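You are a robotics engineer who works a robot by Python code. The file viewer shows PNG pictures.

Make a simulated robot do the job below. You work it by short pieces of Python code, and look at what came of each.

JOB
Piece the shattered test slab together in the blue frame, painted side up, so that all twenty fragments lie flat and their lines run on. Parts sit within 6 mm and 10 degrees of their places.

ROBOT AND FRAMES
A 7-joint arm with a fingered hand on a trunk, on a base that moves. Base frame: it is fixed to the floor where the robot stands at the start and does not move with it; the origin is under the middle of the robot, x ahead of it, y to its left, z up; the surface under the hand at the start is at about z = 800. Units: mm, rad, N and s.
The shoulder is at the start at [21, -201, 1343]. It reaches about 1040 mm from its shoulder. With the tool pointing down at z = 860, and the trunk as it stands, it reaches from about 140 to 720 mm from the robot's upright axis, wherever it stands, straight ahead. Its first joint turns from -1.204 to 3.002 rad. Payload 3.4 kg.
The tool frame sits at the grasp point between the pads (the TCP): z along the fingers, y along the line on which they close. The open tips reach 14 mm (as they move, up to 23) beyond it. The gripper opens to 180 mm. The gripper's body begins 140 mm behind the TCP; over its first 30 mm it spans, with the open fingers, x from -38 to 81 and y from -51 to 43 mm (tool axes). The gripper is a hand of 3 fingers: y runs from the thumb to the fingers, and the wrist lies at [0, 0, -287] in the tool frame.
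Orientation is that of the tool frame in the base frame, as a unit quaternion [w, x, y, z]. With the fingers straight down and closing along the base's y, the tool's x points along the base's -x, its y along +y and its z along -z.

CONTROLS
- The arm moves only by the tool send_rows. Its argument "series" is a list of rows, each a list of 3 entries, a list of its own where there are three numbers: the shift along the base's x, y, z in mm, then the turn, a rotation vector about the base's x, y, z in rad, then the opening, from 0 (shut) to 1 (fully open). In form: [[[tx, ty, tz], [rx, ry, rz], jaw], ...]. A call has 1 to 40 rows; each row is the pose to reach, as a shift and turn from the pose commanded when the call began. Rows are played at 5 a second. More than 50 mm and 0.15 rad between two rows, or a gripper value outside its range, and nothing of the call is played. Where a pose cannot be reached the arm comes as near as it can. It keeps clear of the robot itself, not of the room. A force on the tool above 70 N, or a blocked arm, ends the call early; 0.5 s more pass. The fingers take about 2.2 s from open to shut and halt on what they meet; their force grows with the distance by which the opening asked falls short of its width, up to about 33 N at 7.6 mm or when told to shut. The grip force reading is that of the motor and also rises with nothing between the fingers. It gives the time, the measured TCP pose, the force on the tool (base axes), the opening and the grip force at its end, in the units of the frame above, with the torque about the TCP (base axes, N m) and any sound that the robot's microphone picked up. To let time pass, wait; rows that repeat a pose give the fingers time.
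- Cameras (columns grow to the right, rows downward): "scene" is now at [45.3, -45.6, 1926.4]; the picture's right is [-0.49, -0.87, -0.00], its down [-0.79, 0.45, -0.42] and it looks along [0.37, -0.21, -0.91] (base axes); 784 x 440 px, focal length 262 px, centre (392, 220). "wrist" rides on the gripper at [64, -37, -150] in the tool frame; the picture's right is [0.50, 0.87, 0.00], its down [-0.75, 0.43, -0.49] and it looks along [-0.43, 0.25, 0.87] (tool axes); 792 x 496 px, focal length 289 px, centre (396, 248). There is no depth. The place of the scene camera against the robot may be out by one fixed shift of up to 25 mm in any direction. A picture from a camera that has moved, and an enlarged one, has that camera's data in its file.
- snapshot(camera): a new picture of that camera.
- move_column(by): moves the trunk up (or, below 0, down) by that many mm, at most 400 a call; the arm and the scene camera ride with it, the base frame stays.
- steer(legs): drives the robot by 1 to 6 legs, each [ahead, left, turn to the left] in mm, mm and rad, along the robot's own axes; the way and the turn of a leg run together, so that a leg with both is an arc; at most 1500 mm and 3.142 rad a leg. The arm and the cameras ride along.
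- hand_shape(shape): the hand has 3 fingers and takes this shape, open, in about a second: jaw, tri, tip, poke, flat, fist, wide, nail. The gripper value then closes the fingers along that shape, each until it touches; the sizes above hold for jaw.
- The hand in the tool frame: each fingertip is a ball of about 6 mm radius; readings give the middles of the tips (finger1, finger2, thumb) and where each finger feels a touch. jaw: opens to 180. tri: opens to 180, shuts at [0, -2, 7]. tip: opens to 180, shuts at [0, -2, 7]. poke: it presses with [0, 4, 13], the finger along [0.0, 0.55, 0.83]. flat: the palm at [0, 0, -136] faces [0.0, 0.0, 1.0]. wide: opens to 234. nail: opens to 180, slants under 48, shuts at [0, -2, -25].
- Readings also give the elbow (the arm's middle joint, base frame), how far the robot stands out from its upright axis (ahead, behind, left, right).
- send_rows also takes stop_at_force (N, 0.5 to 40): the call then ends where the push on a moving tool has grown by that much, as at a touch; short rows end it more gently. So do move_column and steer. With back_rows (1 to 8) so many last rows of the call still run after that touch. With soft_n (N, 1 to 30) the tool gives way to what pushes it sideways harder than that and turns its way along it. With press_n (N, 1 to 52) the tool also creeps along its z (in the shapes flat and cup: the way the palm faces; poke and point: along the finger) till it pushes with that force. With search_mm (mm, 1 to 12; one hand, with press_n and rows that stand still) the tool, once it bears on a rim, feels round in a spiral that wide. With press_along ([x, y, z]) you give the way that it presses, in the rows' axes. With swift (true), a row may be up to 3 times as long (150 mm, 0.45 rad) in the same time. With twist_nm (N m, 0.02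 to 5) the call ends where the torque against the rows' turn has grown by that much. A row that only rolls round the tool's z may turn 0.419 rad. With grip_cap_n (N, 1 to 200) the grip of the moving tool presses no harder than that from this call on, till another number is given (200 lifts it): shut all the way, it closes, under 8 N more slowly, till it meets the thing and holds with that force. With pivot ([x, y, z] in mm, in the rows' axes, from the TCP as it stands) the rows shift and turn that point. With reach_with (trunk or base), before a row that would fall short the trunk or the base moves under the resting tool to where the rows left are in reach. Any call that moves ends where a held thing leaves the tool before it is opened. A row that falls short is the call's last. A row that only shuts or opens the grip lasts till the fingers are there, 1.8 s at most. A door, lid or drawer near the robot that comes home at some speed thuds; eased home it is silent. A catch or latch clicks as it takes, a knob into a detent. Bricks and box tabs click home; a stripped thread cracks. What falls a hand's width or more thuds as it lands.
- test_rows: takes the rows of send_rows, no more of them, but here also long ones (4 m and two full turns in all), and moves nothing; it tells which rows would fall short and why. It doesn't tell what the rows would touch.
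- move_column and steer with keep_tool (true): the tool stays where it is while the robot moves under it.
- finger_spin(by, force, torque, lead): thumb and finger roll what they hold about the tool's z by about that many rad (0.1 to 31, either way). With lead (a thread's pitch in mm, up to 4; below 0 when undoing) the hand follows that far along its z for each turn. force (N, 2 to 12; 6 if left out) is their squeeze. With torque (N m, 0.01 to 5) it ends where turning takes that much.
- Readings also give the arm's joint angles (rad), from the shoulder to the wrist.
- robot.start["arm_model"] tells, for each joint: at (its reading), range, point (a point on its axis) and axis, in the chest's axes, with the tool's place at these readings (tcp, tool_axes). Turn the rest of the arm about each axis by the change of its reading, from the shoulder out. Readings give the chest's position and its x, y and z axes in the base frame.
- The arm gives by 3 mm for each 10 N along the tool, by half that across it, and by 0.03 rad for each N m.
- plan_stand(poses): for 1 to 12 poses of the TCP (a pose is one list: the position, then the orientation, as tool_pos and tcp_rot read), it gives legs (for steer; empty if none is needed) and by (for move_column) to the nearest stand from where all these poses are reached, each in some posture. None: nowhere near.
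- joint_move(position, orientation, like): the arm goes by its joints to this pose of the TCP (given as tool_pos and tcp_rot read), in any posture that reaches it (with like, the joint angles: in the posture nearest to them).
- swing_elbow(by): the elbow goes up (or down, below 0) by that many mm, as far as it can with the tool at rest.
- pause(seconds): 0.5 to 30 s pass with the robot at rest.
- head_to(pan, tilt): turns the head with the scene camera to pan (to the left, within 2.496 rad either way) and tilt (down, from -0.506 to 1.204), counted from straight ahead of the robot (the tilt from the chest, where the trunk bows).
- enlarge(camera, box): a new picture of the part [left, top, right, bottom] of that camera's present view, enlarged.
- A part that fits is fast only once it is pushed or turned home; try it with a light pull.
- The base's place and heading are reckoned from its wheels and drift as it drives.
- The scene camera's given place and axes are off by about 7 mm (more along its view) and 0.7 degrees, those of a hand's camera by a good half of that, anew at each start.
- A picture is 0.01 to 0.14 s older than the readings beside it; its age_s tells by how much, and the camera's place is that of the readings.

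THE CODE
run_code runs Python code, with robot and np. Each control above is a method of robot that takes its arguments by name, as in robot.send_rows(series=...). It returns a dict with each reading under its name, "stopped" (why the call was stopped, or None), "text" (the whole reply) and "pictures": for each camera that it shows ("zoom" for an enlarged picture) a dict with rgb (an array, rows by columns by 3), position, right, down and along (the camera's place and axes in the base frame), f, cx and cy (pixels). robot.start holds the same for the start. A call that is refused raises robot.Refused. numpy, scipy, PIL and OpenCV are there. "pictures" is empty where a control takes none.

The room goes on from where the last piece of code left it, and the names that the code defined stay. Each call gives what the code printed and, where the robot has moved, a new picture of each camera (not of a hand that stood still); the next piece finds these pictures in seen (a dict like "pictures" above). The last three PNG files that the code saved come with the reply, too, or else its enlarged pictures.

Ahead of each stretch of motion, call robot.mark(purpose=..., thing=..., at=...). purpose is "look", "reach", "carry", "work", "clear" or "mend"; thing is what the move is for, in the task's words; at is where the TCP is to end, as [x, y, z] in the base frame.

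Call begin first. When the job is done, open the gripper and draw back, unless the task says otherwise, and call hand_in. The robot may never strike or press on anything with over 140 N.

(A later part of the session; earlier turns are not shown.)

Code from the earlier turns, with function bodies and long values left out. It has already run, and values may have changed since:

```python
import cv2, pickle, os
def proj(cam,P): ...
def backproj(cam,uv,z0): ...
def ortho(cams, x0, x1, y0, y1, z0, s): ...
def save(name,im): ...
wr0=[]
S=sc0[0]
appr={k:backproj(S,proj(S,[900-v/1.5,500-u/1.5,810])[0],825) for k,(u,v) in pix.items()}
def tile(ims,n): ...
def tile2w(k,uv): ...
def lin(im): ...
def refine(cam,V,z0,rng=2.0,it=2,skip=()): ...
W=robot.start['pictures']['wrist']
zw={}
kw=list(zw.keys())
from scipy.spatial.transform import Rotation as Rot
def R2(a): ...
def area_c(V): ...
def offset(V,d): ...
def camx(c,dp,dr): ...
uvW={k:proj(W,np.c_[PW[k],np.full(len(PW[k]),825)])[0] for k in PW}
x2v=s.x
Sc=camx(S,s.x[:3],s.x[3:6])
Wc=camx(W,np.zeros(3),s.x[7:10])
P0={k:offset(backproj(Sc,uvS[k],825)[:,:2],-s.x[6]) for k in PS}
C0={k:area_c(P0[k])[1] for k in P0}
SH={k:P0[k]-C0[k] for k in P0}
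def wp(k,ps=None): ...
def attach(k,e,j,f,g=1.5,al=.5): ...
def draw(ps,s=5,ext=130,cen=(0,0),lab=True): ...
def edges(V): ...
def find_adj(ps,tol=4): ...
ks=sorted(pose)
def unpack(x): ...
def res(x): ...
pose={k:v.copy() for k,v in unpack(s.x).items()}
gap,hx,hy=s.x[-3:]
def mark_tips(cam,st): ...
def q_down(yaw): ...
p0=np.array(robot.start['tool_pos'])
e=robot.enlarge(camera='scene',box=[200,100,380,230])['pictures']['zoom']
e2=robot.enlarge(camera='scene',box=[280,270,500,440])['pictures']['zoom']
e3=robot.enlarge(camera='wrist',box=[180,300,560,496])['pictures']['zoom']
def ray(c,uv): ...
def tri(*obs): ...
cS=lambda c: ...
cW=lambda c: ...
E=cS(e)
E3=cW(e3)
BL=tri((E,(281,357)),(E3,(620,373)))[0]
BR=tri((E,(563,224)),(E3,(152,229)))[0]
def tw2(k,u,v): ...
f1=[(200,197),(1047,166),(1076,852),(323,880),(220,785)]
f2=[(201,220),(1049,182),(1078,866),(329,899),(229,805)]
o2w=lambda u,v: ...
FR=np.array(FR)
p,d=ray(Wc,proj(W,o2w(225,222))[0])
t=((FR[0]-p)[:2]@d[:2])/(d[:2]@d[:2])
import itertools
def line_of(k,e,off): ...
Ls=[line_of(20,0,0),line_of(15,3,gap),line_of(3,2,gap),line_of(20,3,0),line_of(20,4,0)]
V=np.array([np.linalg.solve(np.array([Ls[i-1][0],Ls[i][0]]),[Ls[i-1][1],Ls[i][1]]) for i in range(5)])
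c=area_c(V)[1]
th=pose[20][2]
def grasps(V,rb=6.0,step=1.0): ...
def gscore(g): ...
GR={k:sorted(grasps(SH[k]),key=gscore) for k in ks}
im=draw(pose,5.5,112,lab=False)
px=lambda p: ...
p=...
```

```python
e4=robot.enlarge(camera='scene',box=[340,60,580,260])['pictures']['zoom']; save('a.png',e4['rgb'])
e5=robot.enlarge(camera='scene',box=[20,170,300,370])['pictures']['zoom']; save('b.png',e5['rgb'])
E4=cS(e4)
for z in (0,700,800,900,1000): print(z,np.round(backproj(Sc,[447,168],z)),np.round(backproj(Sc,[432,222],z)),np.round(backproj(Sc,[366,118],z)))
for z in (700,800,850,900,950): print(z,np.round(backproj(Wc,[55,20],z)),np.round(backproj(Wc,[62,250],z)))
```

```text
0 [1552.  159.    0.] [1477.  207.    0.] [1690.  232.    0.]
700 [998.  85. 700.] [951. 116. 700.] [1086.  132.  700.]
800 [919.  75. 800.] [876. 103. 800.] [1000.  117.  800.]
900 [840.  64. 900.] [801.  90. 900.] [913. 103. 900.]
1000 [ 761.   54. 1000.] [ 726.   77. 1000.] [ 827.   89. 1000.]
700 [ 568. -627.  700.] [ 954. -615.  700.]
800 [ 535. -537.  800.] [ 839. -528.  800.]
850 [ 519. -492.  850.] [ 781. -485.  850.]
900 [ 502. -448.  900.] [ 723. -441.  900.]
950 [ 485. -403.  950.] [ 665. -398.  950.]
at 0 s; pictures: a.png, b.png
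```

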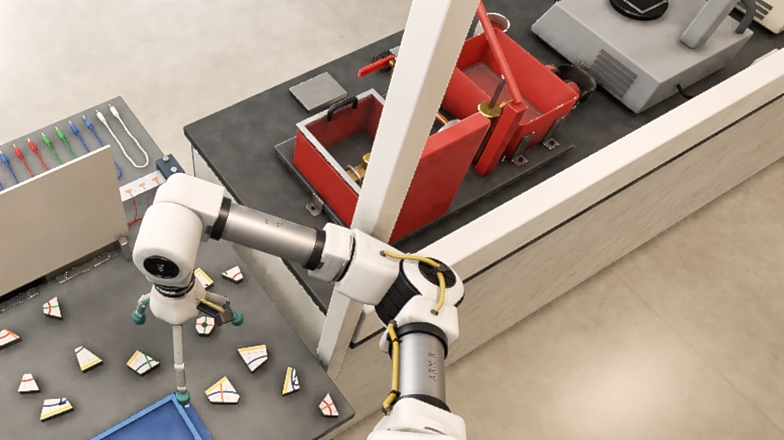

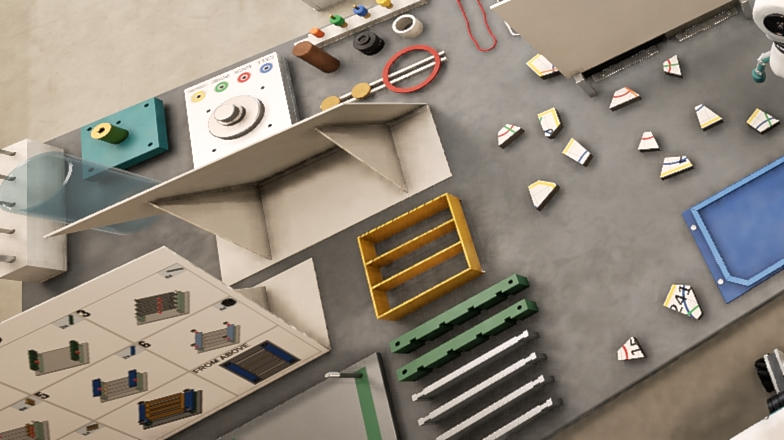

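```python
for z in (500,700,800,900,1000,1200): print(z,[np.round(backproj(E4,p,z)[:2]).tolist() for p in [(326,314),(184,128),(317,356),(333,372),(352,226),(388,240),(413,0),(478,0),(400,258)]])
E5=cS(e5)
print([np.round(backproj(E5,p,805)).tolist() for p in [(428,104),(451,175),(222,285),(455,196),(482,270),(327,348),(314,259)]])
# arm model
AM=robot.start['arm_model']; q0=np.array(AM['at']); AP=np.array(AM['point']); AX=np.array(AM['axis']); AX/=np.linalg.norm(AX,axis=1)[:,None]
def fk(q,cp,ca):
    R=np.eye(3); t=np.zeros(3); pts=[]
    for i in range(7):
        pts.append(R@AP[i]+t)
        Ri=Rot.from_rotvec(AX[i]*(q[i]-q0[i])).as_matrix(); t=R@(AP[i]-Ri@AP[i])+t; R=R@Ri
    pts.append(R@np.array(AM['tcp'])+t); C=np.array(ca).T
    return np.array(pts)@C.T+cp, C@R@np.array(AM['tool_axes']).T
st=robot.start
pts,Rr=fk(st['joint angles'],st['chest position'],st['chest axes']); print(np.round(pts,1),np.round(Rr,3))
```

```text
500 [[615.0, -638.0], [1440.0, -613.0], [518.0, -546.0], [458.0, -558.0], [833.0, -873.0], [737.0, -938.0], [1608.0, -1680.0], [1486.0, -1898.0], [667.0, -931.0]]
700 [[534.0, -553.0], [1242.0, -532.0], [451.0, -474.0], [399.0, -484.0], [721.0, -755.0], [639.0, -810.0], [1385.0, -1447.0], [1281.0, -1634.0], [579.0, -804.0]]
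800 [[494.0, -511.0], [1143.0, -491.0], [417.0, -438.0], [370.0, -448.0], [665.0, -696.0], [590.0, -747.0], [1274.0, -1330.0], [1179.0, -1502.0], [534.0, -741.0]]
900 [[453.0, -468.0], [1043.0, -450.0], [384.0, -403.0], [340.0, -411.0], [609.0, -636.0], [540.0, -683.0], [1163.0, -1214.0], [1076.0, -1370.0], [490.0, -678.0]]
1000 [[413.0, -426.0], [944.0, -410.0], [350.0, -367.0], [311.0, -374.0], [553.0, -577.0], [491.0, -619.0], [1052.0, -1097.0], [974.0, -1238.0], [446.0, -614.0]]
1200 [[331.0, -341.0], [746.0, -328.0], [283.0, -295.0], [252.0, -301.0], [441.0, -459.0], [393.0, -492.0], [830.0, -864.0], [769.0, -974.0], [357.0, -488.0]]
[[965.0, 493.0, 805.0], [779.0, 486.0, 805.0], [768.0, 900.0, 805.0], [731.0, 489.0, 805.0], [561.0, 477.0, 805.0], [559.0, 748.0, 805.0], [736.0, 747.0, 805.0]]
[[  20.8 -124.9 1342.2]
 [  20.8 -199.8 1342.1]
 [  92.  -281.9 1303.3]
 [ 283.6 -454.5 1219.1]
 [ 378.1 -387.3 1241.4]
 [ 473.6 -165.4 1307.3]
 [ 473.7 -165.6 1252.3]
 [ 474.4 -166.5 1020.2]] [[-1.     0.001  0.003]
 [ 0.001  1.    -0.004]
 [-0.003 -0.004 -1.   ]]
at 0 s; pictures: none, as the robot has not moved
```

```python
RD=Rot.from_quat([0,1,0,0])
def Rtool(yaw): return Rot.from_euler('z',yaw)*RD
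def rot_of(st): return Rot.from_quat(np.roll(st['tcp_rot'],-1))
def yaw_of(R): return (R*RD.inv()).as_euler('zyx')[0]
class Cmd: pass
cmd=Cmd(); cmd.p=np.array(robot.start['tool_pos'],float); cmd.yaw=0.; cmd.lean=np.zeros(3); cmd.jaw=1.
def Rcmd(yaw,lean): return Rot.from_rotvec(lean)*Rtool(yaw)
def mkrows(poses):
    R0=Rcmd(cmd.yaw,cmd.lean); rows=[]
    for p,yaw,lean,j in poses:
        rows.append([(np.array(p)-cmd.p).tolist(),(Rcmd(yaw,lean)*R0.inv()).as_rotvec().tolist(),float(j)])
    return rows
LOG=[]
def brief(r):
    R=rot_of(r); e=(R*Rcmd(cmd.yaw,cmd.lean).inv()).as_rotvec()
    print('t %.1f stop %s pos %s err %s roterr %s F %s gap %s grip %s q %s elbow %s'%(r['clock'],r['stopped'],r['tool_pos'],np.round(np.array(r['tool_pos'])-cmd.p,1),np.round(e,4),r['force'],r['finger_gap'],r['grip_force'],np.round(r['joint angles'],2),r['elbow']))
    print('   tips',r['fingertips'],{k:v for k,v in r.items() if 'touch' in k or 'sound' in k or 'feel' in k})
def play(poses,**kw):
    global last
    r=robot.send_rows(series=mkrows(poses),**kw); last=r
    p,yaw,lean,j=poses[-1]; cmd.p=np.array(p,float); cmd.yaw=yaw; cmd.lean=np.array(lean,float); cmd.jaw=j
    LOG.append({k:v for k,v in r.items() if k!='pictures'}); brief(r); return r
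def travel(p1,yaw1,jaw1=None,lean1=None,ztop=None,up=0,vmax=46,wmax=.14,jaw_hold=0):
    """flowing path: optional straight rise, then a smooth arc to p1"""
    p0=cmd.p.copy(); p1=np.array(p1,float); lean1=cmd.lean if lean1 is None else np.array(lean1,float); jaw1=cmd.jaw if jaw1 is None else jaw1
    out=[]
    if up>0:
        for f in ([.3,1.] if up<=30 else [.2,.55,1.]): out.append((p0+[0,0,up*f],cmd.yaw,cmd.lean,cmd.jaw))
        p0=p0+[0,0,up]
    bump=0 if ztop is None else max(0,ztop-(p0[2]+p1[2])/2)
    for n in range(2,60):
        t=np.arange(n+1)/n; a=min(.5,max(.15,1.5/n))
        v=np.minimum(1,np.minimum((t[:-1]+.5/n)/a,(1-t[:-1]-.5/n)/a)); s=np.r_[0,np.cumsum(v)]/v.sum()
        P=p0+s[:,None]*(p1-p0); P[:,2]+=bump*np.sin(np.pi*t)
        if np.linalg.norm(np.diff(P,axis=0),axis=1).max()<=vmax and np.hypot(abs(yaw1-cmd.yaw),np.linalg.norm(lean1-cmd.lean))*np.diff(s).max()<=wmax: break
    for i in range(1,n+1): out.append((P[i],cmd.yaw+s[i]*(yaw1-cmd.yaw),cmd.lean+s[i]*(lean1-cmd.lean),cmd.jaw+min(1,t[i]*1.25)*(jaw1-cmd.jaw)))
    return out
fa=np.arctan2(*(FR[1]-FR[0])[[0,1]]*[1,-1]); print(np.degrees(fa))
wrap=lambda a:(a+np.pi)%(2*np.pi)-np.pi
print({k:round(np.degrees(wrap(pose[k][2]+np.pi/2+fa))) for k in ks})
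for k in (11,1,17,3):
    seen_=set()
    for g in GR[k]:
        key=(tuple(sorted(g['es'])),round(g['mg']/1.5))
        if key in seen_: continue
        seen_.add(key); print(k,g['es'],round(np.degrees(g['th'])),'r %.1f mg %.1f'%(g['r'],g['mg']),np.round(g['dev']),np.round(g['c'],1))
```

```text
2.620799275706676
{1: -150, 2: -86, 3: 126, 4: -10, 5: 53, 6: 176, 7: -66, 8: -88, 9: -171, 10: -116, 11: 95, 12: 81, 13: -16, 14: 172, 15: -68, 16: 134, 17: -120, 18: -40, 19: -73, 20: -108}
11 (6, 3, 1) 67 r 25.1 mg 3.4 [ 12. -24. -13.] [-0.  -0.6]
1 (3, 2, 1) 78 r 21.2 mg 3.1 [ 1. -2.  2.] [3.6 0.5]
1 (3, 2, 1) 80 r 21.3 mg 3.8 [3. 0. 4.] [3.7 0.5]
1 (0, 2, 1) 44 r 22.3 mg 7.0 [ 19. -36. -32.] [ 2.1 -4.4]
1 (0, 2, 1) 45 r 22.3 mg 6.4 [ 20. -35. -31.] [ 2.2 -4.1]
1 (0, 2, 1) 47 r 22.2 mg 5.2 [ 22. -33. -29.] [ 2.3 -3.6]
1 (0, 2, 1) 50 r 22.0 mg 3.6 [ 25. -30. -26.] [ 2.5 -2.7]
1 (3, 2, 0) 117 r 22.8 mg 7.3 [ 40.  37. -28.] [-1.3  5.4]
1 (3, 2, 0) 116 r 22.8 mg 6.7 [ 39.  36. -29.] [-1.   5.1]
1 (3, 2, 0) 114 r 22.8 mg 5.1 [ 37.  34. -31.] [-0.2  4.4]
1 (3, 2, 0) 112 r 22.9 mg 3.4 [ 35.  32. -33.] [0.5 3.7]
17 (0, 2, 1) 24 r 20.5 mg 4.2 [-1. -2.  3.] [-0.6  3.2]
17 (0, 2, 1) 27 r 20.5 mg 5.3 [2. 1. 6.] [-0.6  3.1]
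17 (0, 2, 1) 22 r 20.5 mg 3.4 [-3. -4.  1.] [-0.6  3.2]
17 (3, 1, 0) 107 r 22.1 mg 7.4 [ 17. -34. -38.] [4.1 0.2]
17 (3, 1, 0) 109 r 22.0 mg 6.2 [ 19. -32. -36.] [3.5 0.6]
17 (3, 1, 0) 111 r 21.8 mg 5.0 [ 21. -30. -34.] [3. 1.]
17 (3, 1, 0) 114 r 21.7 mg 3.2 [ 24. -27. -31.] [2.2 1.6]
17 (3, 2, 1) 63 r 23.2 mg 3.8 [-27.  37.  42.] [-4.5  0.6]
17 (3, 2, 1) 62 r 23.2 mg 3.1 [-28.  36.  41.] [-4.1  0.8]
3 (3, 2, 1) 57 r 23.5 mg 6.0 [ 4. -2. -2.] [ 4.1 -0.8]
3 (3, 2, 1) 55 r 23.5 mg 5.2 [ 2. -4. -4.] [ 4.1 -0.9]
3 (3, 2, 1) 51 r 23.6 mg 3.5 [-2. -8. -8.] [ 4. -1.]
3 (0, 2, 1) 22 r 25.3 mg 7.5 [ 22. -37. -37.] [ 0.8 -6.5]
3 (0, 2, 1) 21 r 25.3 mg 8.3 [ 21. -38. -38.] [ 0.6 -6.9]
3 (0, 2, 1) 24 r 25.1 mg 6.0 [ 24. -35. -35.] [ 1.2 -5.8]
3 (0, 2, 1) 26 r 25.1 mg 4.6 [ 26. -33. -33.] [ 1.7 -5. ]
3 (3, 2, 0) 94 r 25.4 mg 8.2 [ 41.  35. -26.] [1.5 6.4]
3 (0, 2, 1) 28 r 25.0 mg 3.1 [ 28. -31. -31.] [ 2.1 -4.3]
3 (3, 2, 0) 92 r 25.3 mg 6.4 [ 39.  33. -28.] [1.9 5.4]
3 (3, 2, 0) 95 r 25.4 mg 9.1 [ 42.  36. -25.] [1.2 6.9]
3 (3, 2, 0) 90 r 25.3 mg 4.6 [ 37.  31. -30.] [2.4 4.4]
3 (3, 2, 0) 89 r 25.3 mg 3.7 [ 36.  30. -31.] [2.6 3.9]
at 0 s; pictures: none, as the robot has not moved
```

```python
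g=GR[11][0]; psi=g['th']-np.radians(30); tgt=np.r_[C0[11]+g['c'],872]
path=travel(tgt,psi,.33)
print(len(path),robot.test_rows(series=mkrows(path))['text'])
robot.mark(purpose='reach',thing='centre fragment of the slab',at=tgt.tolist())
r=play(path); print(r['text'])
```

```text
6 every row is in reach
fingertips at the last pose, as now bent (base frame): [[492.0, -272.0, 867.0], [625.0, -172.0, 867.0], [645.0, -337.0, 867.0]]
t 1.7 stop stopped in row 4: the arm was blocked; the commanded pose is now the measured one pos [500.5, -184.0, 984.9] err [-87.   77.6 112.9] roterr [-0.0013  0.0038 -0.4936] F [0.2, -0.1, -0.3] gap 81.8 grip 2.6 q [ 1.09  0.81 -1.07  1.72 -1.88  1.74  2.22] elbow [279.1, -459.4, 1220.8]
   tips [[39.9, 23.3, 7.0], [-40.3, 23.4, 7.7], [0.3, -47.0, 8.0]] {}
clock: 1.7
tool_pos: [500.5, -184.0, 984.9]
tcp_rot: [-0.002, -0.076, 0.997, 0.0]
force: [0.2, -0.1, -0.3]
moment: [0.01, 0.04, 0.0]
finger_gap: 81.8
grip_force: 2.6
shape: jaw
fingertips: [[39.9, 23.3, 7.0], [-40.3, 23.4, 7.7], [0.3, -47.0, 8.0]]
joint angles: [1.087, 0.81, -1.073, 1.717, -1.88, 1.744, 2.217]
elbow: [279.1, -459.4, 1220.8]
joints allow a turn about the tool's z of: [0.873, -5.236]
the forearm leant on something, up to 33 N
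trunk travel left (down, up): [-448.0, 94.0]
robot x, y, heading: [1.1, 3.1, -0.001]
stands out: [601.0, 255.0, 237.0, 545.0]
chest position: [1.9, 0.7, 1343.0]
chest axes: [[1.0, 0.0, -0.0054], [0.0, 1.0, 0.0001], [0.0054, -0.0001, 1.0]]
head pan, tilt: [-0.517, 1.127]
stops so far: 1
stopped in row 4: the arm was blocked; the commanded pose is now the measured one
at 2 s; pictures: scene, wrist
```

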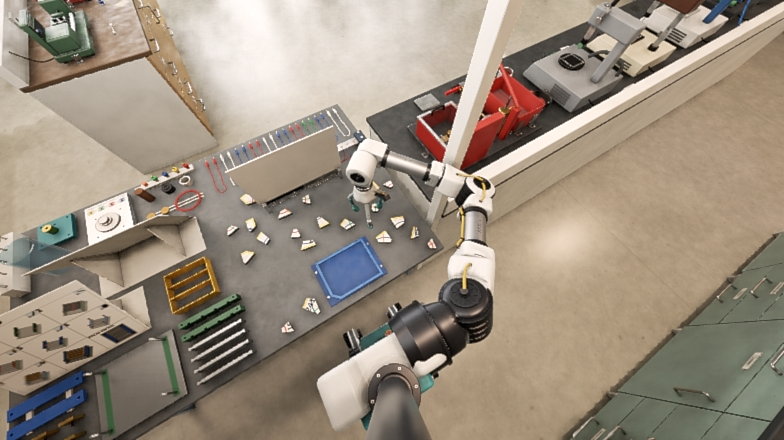

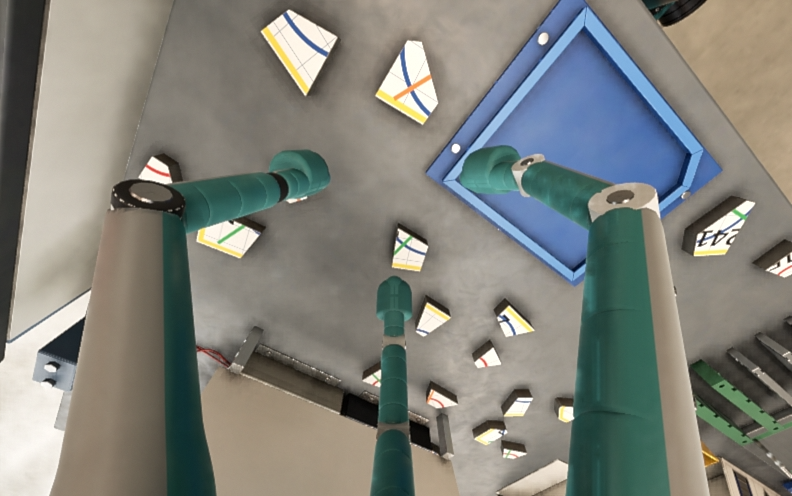

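```python
def sync(r):
    R=rot_of(r); cmd.p=np.array(r['tool_pos'],float); M=(R*RD.inv())
    y=np.arctan2(M.as_matrix()[1,0],M.as_matrix()[0,0]); cmd.yaw=cmd.yaw+wrap(y-cmd.yaw); cmd.lean=(R*Rtool(cmd.yaw).inv()).as_rotvec()
sync(r)
pA=robot.enlarge(camera='scene',box=[400,110,530,240])['pictures']['zoom']
robot.mark(purpose='mend',thing='arm clear of the post, for the centre fragment',at=cmd.p.tolist())
r=robot.steer(legs=[[65,175,0]],keep_tool=True); print(r['text']); last=r
```

```text
clock: 6.0
tool_pos: [501.2, -183.9, 983.5]
tcp_rot: [-0.004, -0.079, 0.997, 0.0]
force: [0.6, 0.4, 0.0]
moment: [0.03, -0.03, 0.0]
finger_gap: 79.4
grip_force: 0.2
shape: jaw
fingertips: [[39.6, 23.1, 7.7], [-40.0, 23.0, 6.1], [-0.1, -45.6, 7.8]]
joint angles: [0.941, 1.269, -0.99, 1.843, -1.751, 1.595, 1.939]
elbow: [212.5, -388.5, 1273.4]
the forearm leant on something, up to 18 N
trunk travel left (down, up): [-448.0, 94.0]
robot x, y, heading: [65.3, 173.6, 0.0]
stands out: [516.0, 282.0, 271.0, 645.0]
chest position: [68.0, 165.6, 1341.9]
chest axes: [[1.0, 0.0057, -0.0068], [-0.0056, 1.0, 0.0055], [0.0069, -0.0054, 1.0]]
head pan, tilt: [-0.517, 1.127]
stops so far: 1
at 6 s; pictures: scene, wrist, 096_zoom.png
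```

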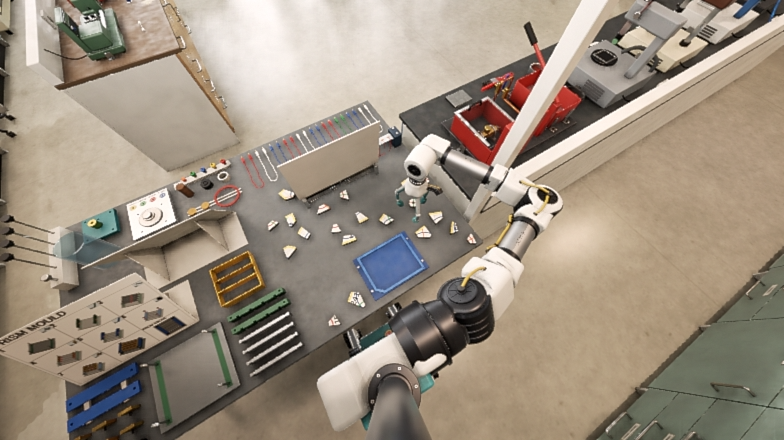

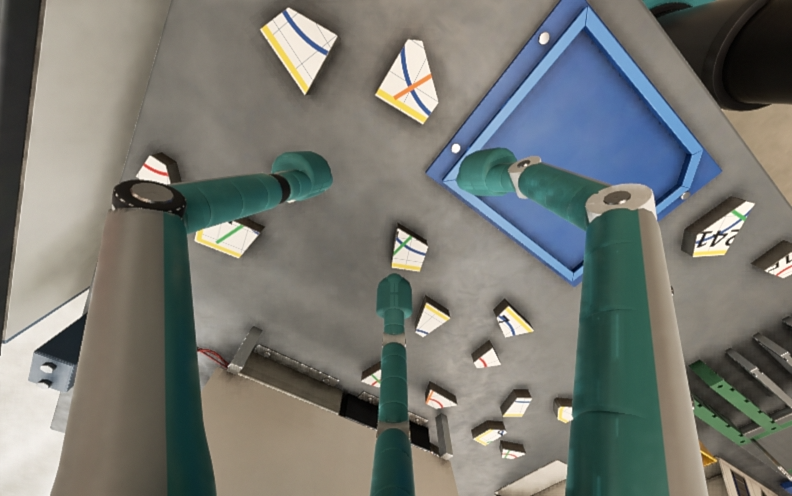

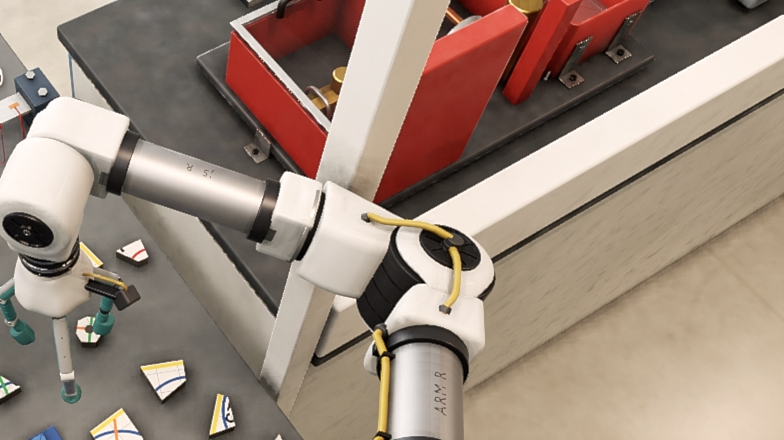

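```python
pB=robot.enlarge(camera='scene',box=[440,110,570,240])['pictures']['zoom']
save('a.png',np.vstack([pA['rgb'],pB['rgb']]))
w1=robot.enlarge(camera='wrist',box=[560,0,792,145])['pictures']['zoom']; save('b.png',w1['rgb'])
print(pA['position'],pB['position'],pA['along'],pB['along'])
print(robot.pause(seconds=.5)['text'] if False else '')
```

```text
[  41.1  -37.  1926.9] [ 107.8  126.  1926.5] [ 0.3723 -0.2116 -0.9037] [ 0.3722 -0.2046 -0.9053]
at 6 s; pictures: a.png, b.png
```

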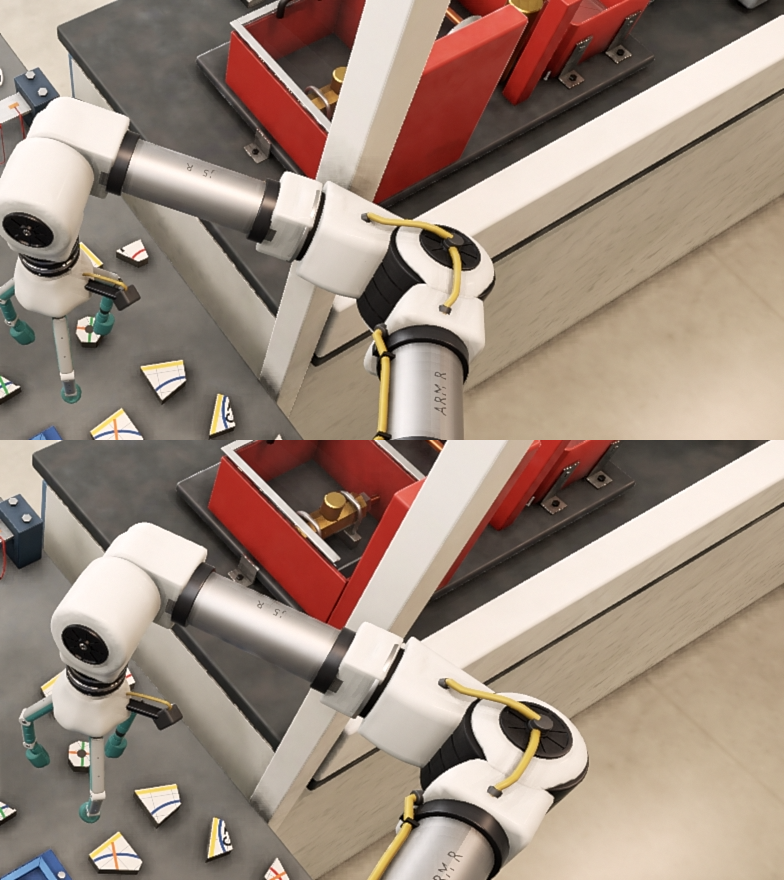

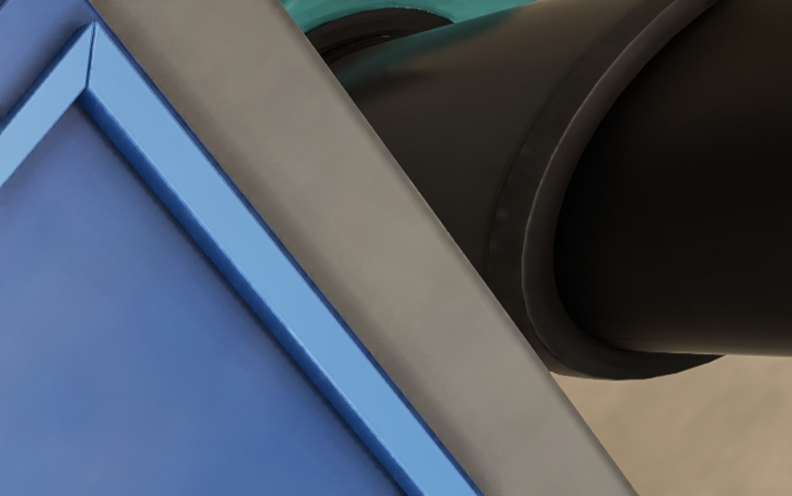

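```python
def vert(ca,ua,cb,ub):
    p,d=ray(cS(ca),ua);q,e_=ray(cS(cb),ub); t=np.linalg.solve(np.c_[d[:2],-e_[:2]],(q-p)[:2]); return (p+t[0]*d)[:2]
print('left',vert(pA,(319,165),pB,(350,612-440)),'right',vert(pA,(380,185),pB,(409,625-440)),'mid',vert(pA,(358,170),pB,(393,610-440)))
pts,Rr=fk(last['joint angles'],last['chest position'],last['chest axes']); print(np.round(pts))
l0=LOG[0]; print(np.round(fk(l0['joint angles'],l0['chest position'],l0['chest axes'])[0]))
p,d=ray(w1,(760,355)); c=np.array(last['robot x, y, heading'][:2]); n=np.array([d[1],-d[0]])/np.linalg.norm(d[:2]); print('column radius',abs((c-p[:2])@n))
p,d=ray(w1,(630,379)); n=np.array([d[1],-d[0]])/np.linalg.norm(d[:2]); print('lower column radius',abs((c-p[:2])@n))
```

```text
left [ 443.07624906 -461.24960217] right [ 405.47688734 -514.2305953 ] mid [ 416.40451765 -487.53376774]
[[  85.   45. 1342.]
 [  85.  -30. 1342.]
 [ 114. -140. 1322.]
 [ 211. -388. 1273.]
 [ 325. -358. 1269.]
 [ 501. -180. 1274.]
 [ 500. -180. 1219.]
 [ 499. -181.  987.]]
[[  18. -120. 1344.]
 [  18. -195. 1344.]
 [  89. -278. 1307.]
 [ 278. -454. 1225.]
 [ 379. -394. 1235.]
 [ 498. -178. 1275.]
 [ 498. -178. 1220.]
 [ 498. -179.  988.]]
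column radius 64.50457451499734
lower column radius 76.51971725661616
at 6 s; pictures: none, as the robot has not moved
```

```python
def frames(q,cp,ca):
    R=np.eye(3); t=np.zeros(3); C=np.array(ca).T; F=[]
    for i in range(7):
        Ri=Rot.from_rotvec(AX[i]*(q[i]-q0[i])).as_matrix(); t=R@(AP[i]-Ri@AP[i])+t; R=R@Ri; F.append((C@R,C@t+cp))
    return F
# capsules in the start chest frame: (link index, a, b, radius)
tt=(AP[5]-AP[4])@AX[4]; XL=AP[4]+tt*AX[4]; print(np.linalg.norm(XL-AP[5]),tt)
tcp0=np.array(AM['tcp']); TA=np.array(AM['tool_axes']).T
CAP=[('upper',2,AP[1],AP[2]+AX[2]*300,45),('elbow',3,AP[3]-AX[3]*15,AP[3]+AX[3]*15,65),('fore1',3,AP[4]-AX[4]*85,AP[4],52),('fore2',4,AP[4],XL,38),('cross',4,XL,AP[5],48),('wrist',5,AP[5],AP[6],50),('palm',6,tcp0+TA@[0,0,-230],tcp0+TA@[0,0,-165],52),('cam',6,tcp0+TA@[40,-23,-190],tcp0+TA@[72,-42,-165],24)]
for a in (30,150,270):
    d=np.array([np.cos(np.radians(a)),np.sin(np.radians(a)),0]); CAP.append(('f%d'%a,6,tcp0+TA@(d*45+[0,0,-140]),tcp0+TA@(d*80+[0,0,-75]),12))
def caps(q,cp,ca):
    F=frames(q,cp,ca); return [(n,F[i][0]@a+F[i][1],F[i][0]@b+F[i][1],r_) for n,i,a,b,r_ in CAP]
pC=robot.enlarge(camera='scene',box=[380,120,600,280])['pictures']['zoom']; c=cS(pC); im=pC['rgb'].copy()
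for n,a,b,r_ in caps(last['joint angles'],last['chest position'],last['chest axes']):
    for f in np.linspace(0,1,4):
        uv,z=proj(c,a+(b-a)*f); cv2.circle(im,(int(uv[0]),int(uv[1])),int(r_*c['f']/z),(255,0,255),1,cv2.LINE_AA)
save('a.png',cv2.resize(im,None,fx=1.6,fy=1.6))
a=robot.enlarge(camera='wrist',box=[250,130,380,211])['pictures']['zoom']
b=robot.enlarge(camera='wrist',box=[330,265,460,346])['pictures']['zoom']
c=robot.enlarge(camera='wrist',box=[430,130,560,211])['pictures']['zoom']
d=robot.enlarge(camera='scene',box=[350,160,480,233])['pictures']['zoom']
save('b.png',tile([cv2.resize(mark_tips(x,last),(792,496)) for x in (a,c,b,cS(d))],2))
```

```text
66.29817933054463 241.46892433076133
at 6 s; pictures: a.png, b.png
```

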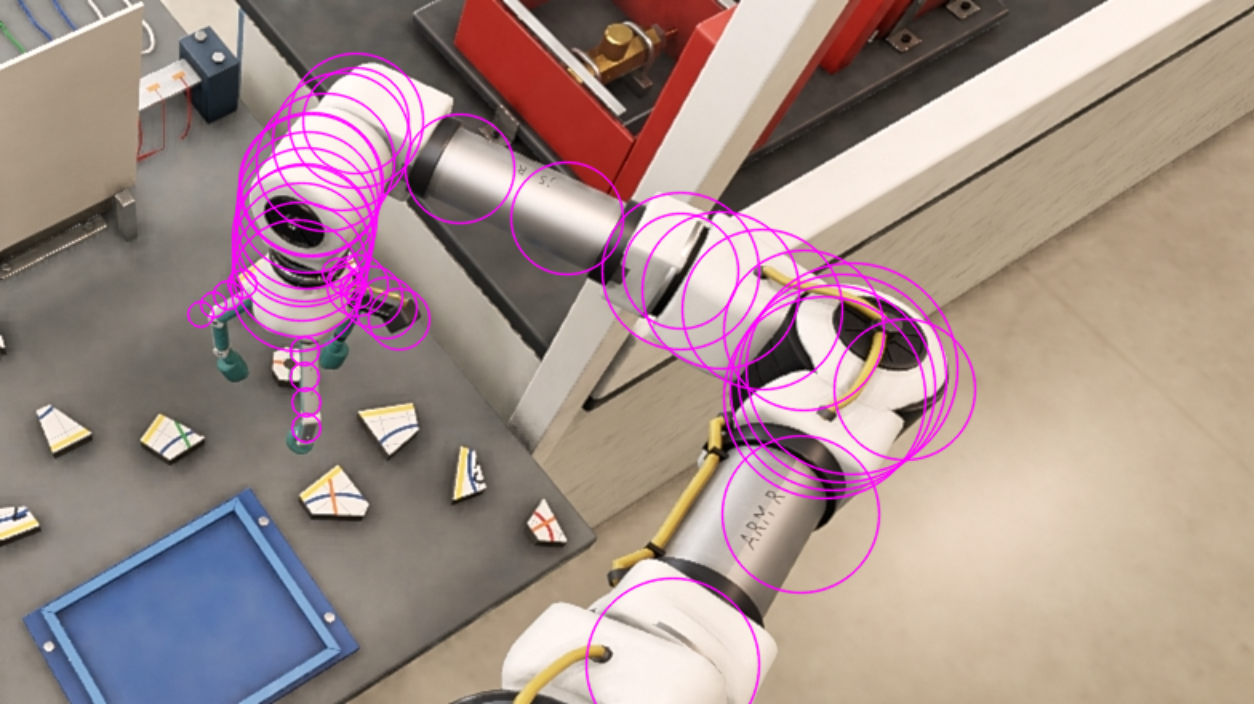

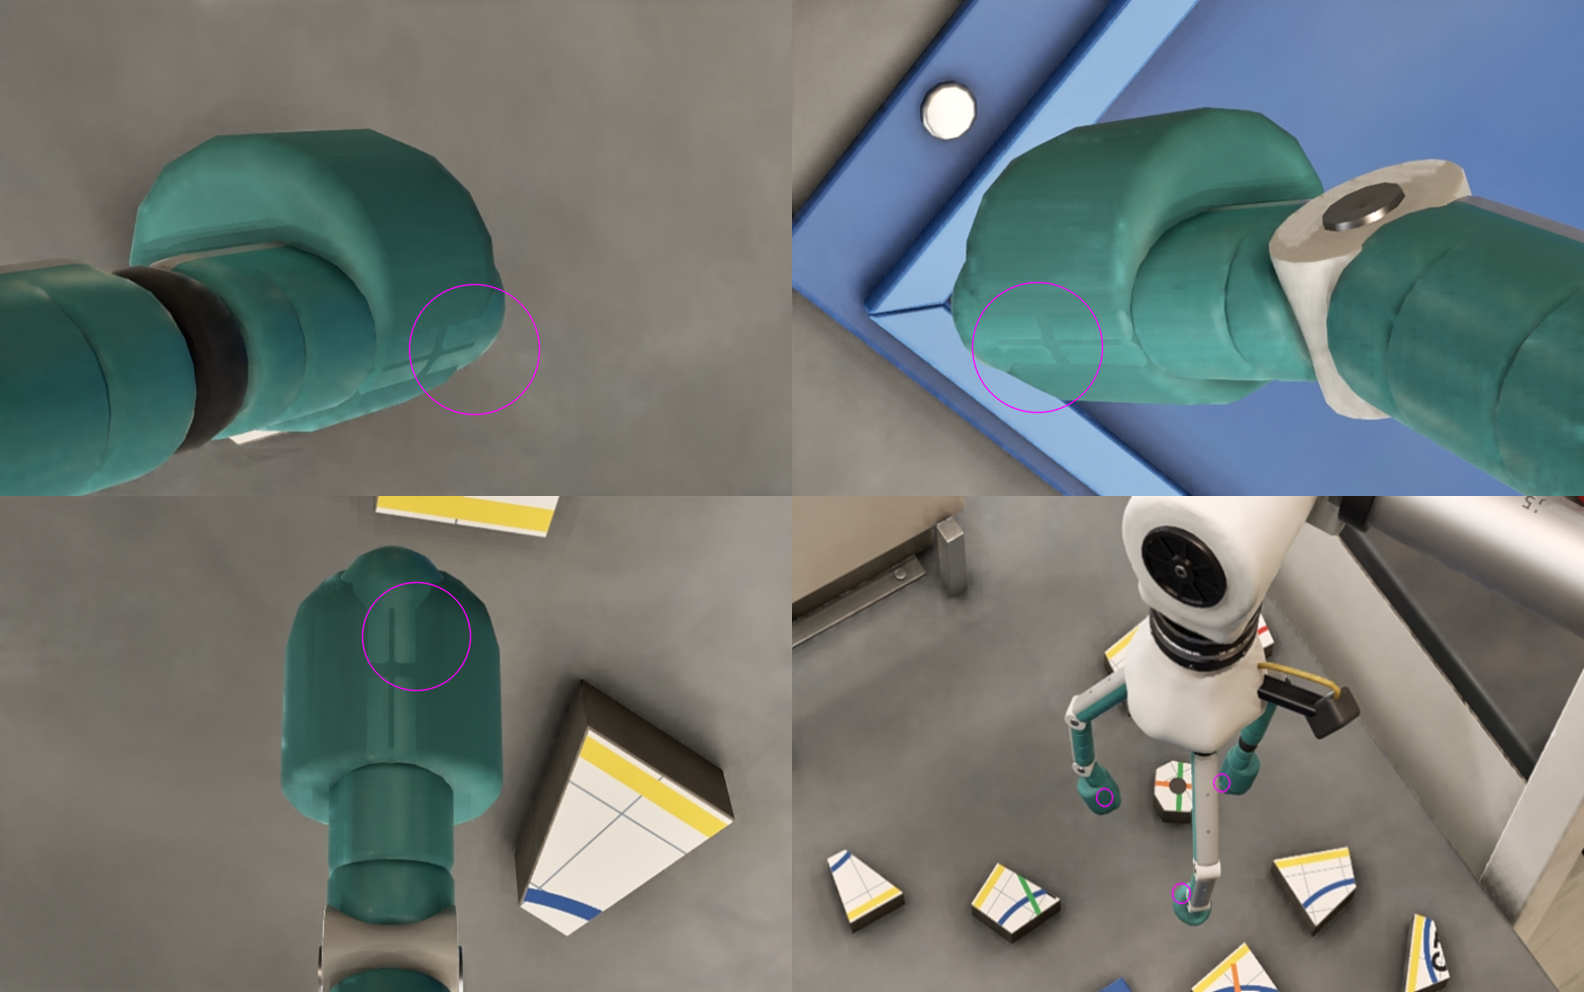

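```python
QL=np.array(AM['range'])
def tcp_of(q,cp,ca):
    R,t=frames(q,cp,ca)[6]; return R@tcp0+t,R@TA
def jac(q,cp,ca):
    F=frames(q,cp,ca); p=F[6][0]@tcp0+F[6][1]; J=np.zeros((6,7)); Je=np.zeros(7); el=F[3][0]@AP[3]+F[3][1]
    for i in range(7):
        a=F[i][0]@AX[i]; o=F[i][0]@AP[i]+F[i][1]; J[:3,i]=np.cross(a,p-o); J[3:,i]=a*300
        if i<3: Je[i]=np.cross(a,el-o)[2]
    return p,F[6][0]@TA,J,el,Je
def ik(q,p1,R1,cp,ca,ez=None,it=60):
    q=np.array(q,float)
    for _ in range(it):
        p,R,J,el,Je=jac(q,cp,ca); e=np.r_[p1-p,300*Rot.from_matrix(R1@R.T).as_rotvec()]
        if ez is not None: J=np.vstack([J,Je*.3]); e=np.r_[e,.3*(ez-el[2])]
        if np.linalg.norm(e)<.3: break
        dq=J.T@np.linalg.solve(J@J.T+25*np.eye(len(e)),e); dq*=min(1,.15/np.abs(dq).max()); q=q+dq; q[:6]=np.clip(q[:6],QL[:6,0],QL[:6,1])
    return q,np.linalg.norm(e[:6]),el
BOX={'post':(np.array([426,-487,1000]),np.array([25,27,1000]),fa),'panel':(np.array([842,-4,998]),np.array([5,214,128]),fa),'stand':(np.array([875,720,950]),np.array([100,232,160]),fa)}
def clear(q,cp,ca):
    out={}
    for bn,(c,h,a) in BOX.items():
        best=(1e9,'')
        for n,A,B,r_ in caps(q,cp,ca):
            P=A+np.linspace(0,1,12)[:,None]*(B-A)-c; P[:,:2]=P[:,:2]@R2(a); d=np.linalg.norm(np.maximum(np.abs(P)-h,0),axis=1).min()-r_
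            if d<best[0]: best=(round(d),n)
        out[bn]=best
    return out
cp,ca=np.array(last['chest position']),np.array(last['chest axes']); qn=np.array(last['joint angles'])
print('at contact',clear(l0['joint angles'],l0['chest position'],l0['chest axes']))
for k in [11,13,17,16,15,14,12,4,3,19,18,0]:
    p=np.r_[C0[k],828] if k else np.array([385,-25,845.]); row=[]
    for ez in (None,1120,1200,1280,1360,1440):
        q,er,el=ik(qn,p,Rtool(np.radians(100)).as_matrix(),cp,ca,ez,150); cl=clear(q,cp,ca); m=min(cl['post'],cl['panel'])
        row.append('z%d:%d%s%s'%(el[2],m[0],m[1],'' if er<2 else '(short %d)'%er))
    print(k,row)
```

```text
at contact {'post': (10, 'fore1'), 'panel': (270, 'f150'), 'stand': (641, 'f150')}
11 ['z1216:49fore1', 'z1120:88fore1', 'z1200:54fore1', 'z1279:43fore1', 'z1361:64fore1(short 38)', 'z1451:80f270(short 338)']
13 ['z1213:49fore2', 'z1122:88fore2(short 126)', 'z1200:51fore2', 'z1279:52fore1', 'z1367:9f270(short 274)', 'z1455:73fore1(short 462)']
17 ['z1382:19cam', 'z1120:19cam', 'z1200:19cam', 'z1273:-2cam(short 42)', 'z1360:19cam', 'z1439:19cam']
16 ['z1329:-5cross', 'z1120:0cross', 'z1200:-4cross', 'z1280:-5cross', 'z1360:-6cross', 'z1439:0cross']
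15 ['z1271:27fore2', 'z1120:31cross', 'z1200:33fore2', 'z1279:27fore2', 'z1362:32fore2(short 80)', 'z1381:169fore1(short 632)']
14 ['z1267:93fore2', 'z1120:121fore2', 'z1200:105fore2', 'z1279:92fore2', 'z1361:68fore1(short 35)', 'z1438:181fore1(short 602)']
12 ['z1206:81fore1', 'z1120:86f270', 'z1200:83fore1', 'z1279:86f270', 'z1365:-11f270(short 226)', 'z1453:64f270(short 419)']
4 ['z1218:-24cam', 'z1135:-23cam(short 212)', 'z1200:-24cam', 'z1283:-24cam(short 140)', 'z1367:-24cam(short 311)', 'z1450:48cam(short 445)']
3 ['z1213:-12f270', 'z1132:-12f270(short 205)', 'z1200:-12f270', 'z1283:-13cam(short 123)', 'z1367:5cam(short 301)', 'z1448:100cam(short 436)']
19 ['z1089:311upper', 'z1120:317upper', 'z1200:326fore1', 'z1280:325fore1', 'z1359:364fore1', 'z1446:406fore2(short 45)']
18 ['z1107:189upper', 'z1120:187upper', 'z1200:208upper', 'z1280:261upper', 'z1359:340elbow', 'z1440:394fore1(short 25)']
0 ['z1196:116fore1', 'z1120:168fore1', 'z1199:114fore1', 'z1279:83upper', 'z1359:86upper', 'z1443:170upper(short 117)']
at 6 s; pictures: none, as the robot has not moved
```

```python
BOX['post']=(np.array([424,-485,1000]),np.array([31,33,1000]),fa)
def check(path,st=None,verbose=True):
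    st=st or last; q=np.array(st['joint angles']); cp,ca=np.array(st['chest position']),np.array(st['chest axes']); worst={}; q7=[]; mer=0
    for p,yaw,lean,j in path:
        q,er,el=ik(q,p,Rcmd(yaw,lean).as_matrix(),cp,ca); mer=max(mer,er); q7.append(q[6])
        for b,v in clear(q,cp,ca).items():
            if b not in worst or v<worst[b]: worst[b]=v
    t=robot.test_rows(series=mkrows(path))['text'].split('\n')[0]
    if verbose: print('check',len(path),'rows',worst,'q7 %.2f..%.2f'%(min(q7),max(q7)),'ikerr %.1f'%mer,'q',np.round(q,2),'elbow',np.round(el),'|',t)
    return min(v[0] for v in worst.values()),t.startswith('every row')
def wrist_pics(points,half=75):
    """enlarged wrist pictures around the given base-frame points"""
    full=robot.snapshot(camera='wrist')['pictures']['wrist']; out=[full]
    for p in points:
        u,v=proj(full,p)[0]; w=2*half; h=int(w*496/792)
        l=int(np.clip(u-half,0,792-w)); t=int(np.clip(v-h/2,0,496-h))
        out.append(robot.enlarge(camera='wrist',box=[l,t,l+w,t+h])['pictures']['zoom'])
    return out
def wrist_grid():
    return [robot.enlarge(camera='wrist',box=[l,t,l+264,t+165])['pictures']['zoom'] for t in (0,150,300) for l in (100,330,528)]
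VIEWS=[dict(st=robot.start,pics=wr0,stand=0),dict(st=last,pics=wrist_grid(),stand=1)]
sync(last)
path=travel(tgt,psi,.33,lean1=[0,0,0])
m,ok=check(path); assert m>25 and ok
robot.mark(purpose='reach',thing='centre fragment of the slab',at=tgt.tolist())
r=play(path)
VIEWS.append(dict(st=last,pics=wrist_grid(),stand=1))
save('a.png',wrist_pics([np.r_[C0[11],822]],100)[1]['rgb'])
```

```text
check 5 rows {'post': (36, 'fore1'), 'panel': (211, 'palm'), 'stand': (646, 'f150')} q7 1.11..1.85 ikerr 0.0 q [ 0.89  1.1  -1.06  1.33 -1.83  1.4   1.11] elbow [ 251. -359. 1229.] | every row is in reach
t 7.6 stop None pos [588.6, -260.6, 869.3] err [ 1.1  1.  -2.7] roterr [ 0.      0.     -0.0004] F [0.0, -0.2, -0.6] gap 58.3 grip 0.1 q [ 0.88  1.11 -1.05  1.36 -1.84  1.4   1.12] elbow [248.6, -359.4, 1230.9]
   tips [[30.8, 18.3, 7.4], [-31.0, 17.6, 6.6], [-0.5, -36.2, 7.2]] {}
at 8 s; pictures: scene, wrist, a.png
```

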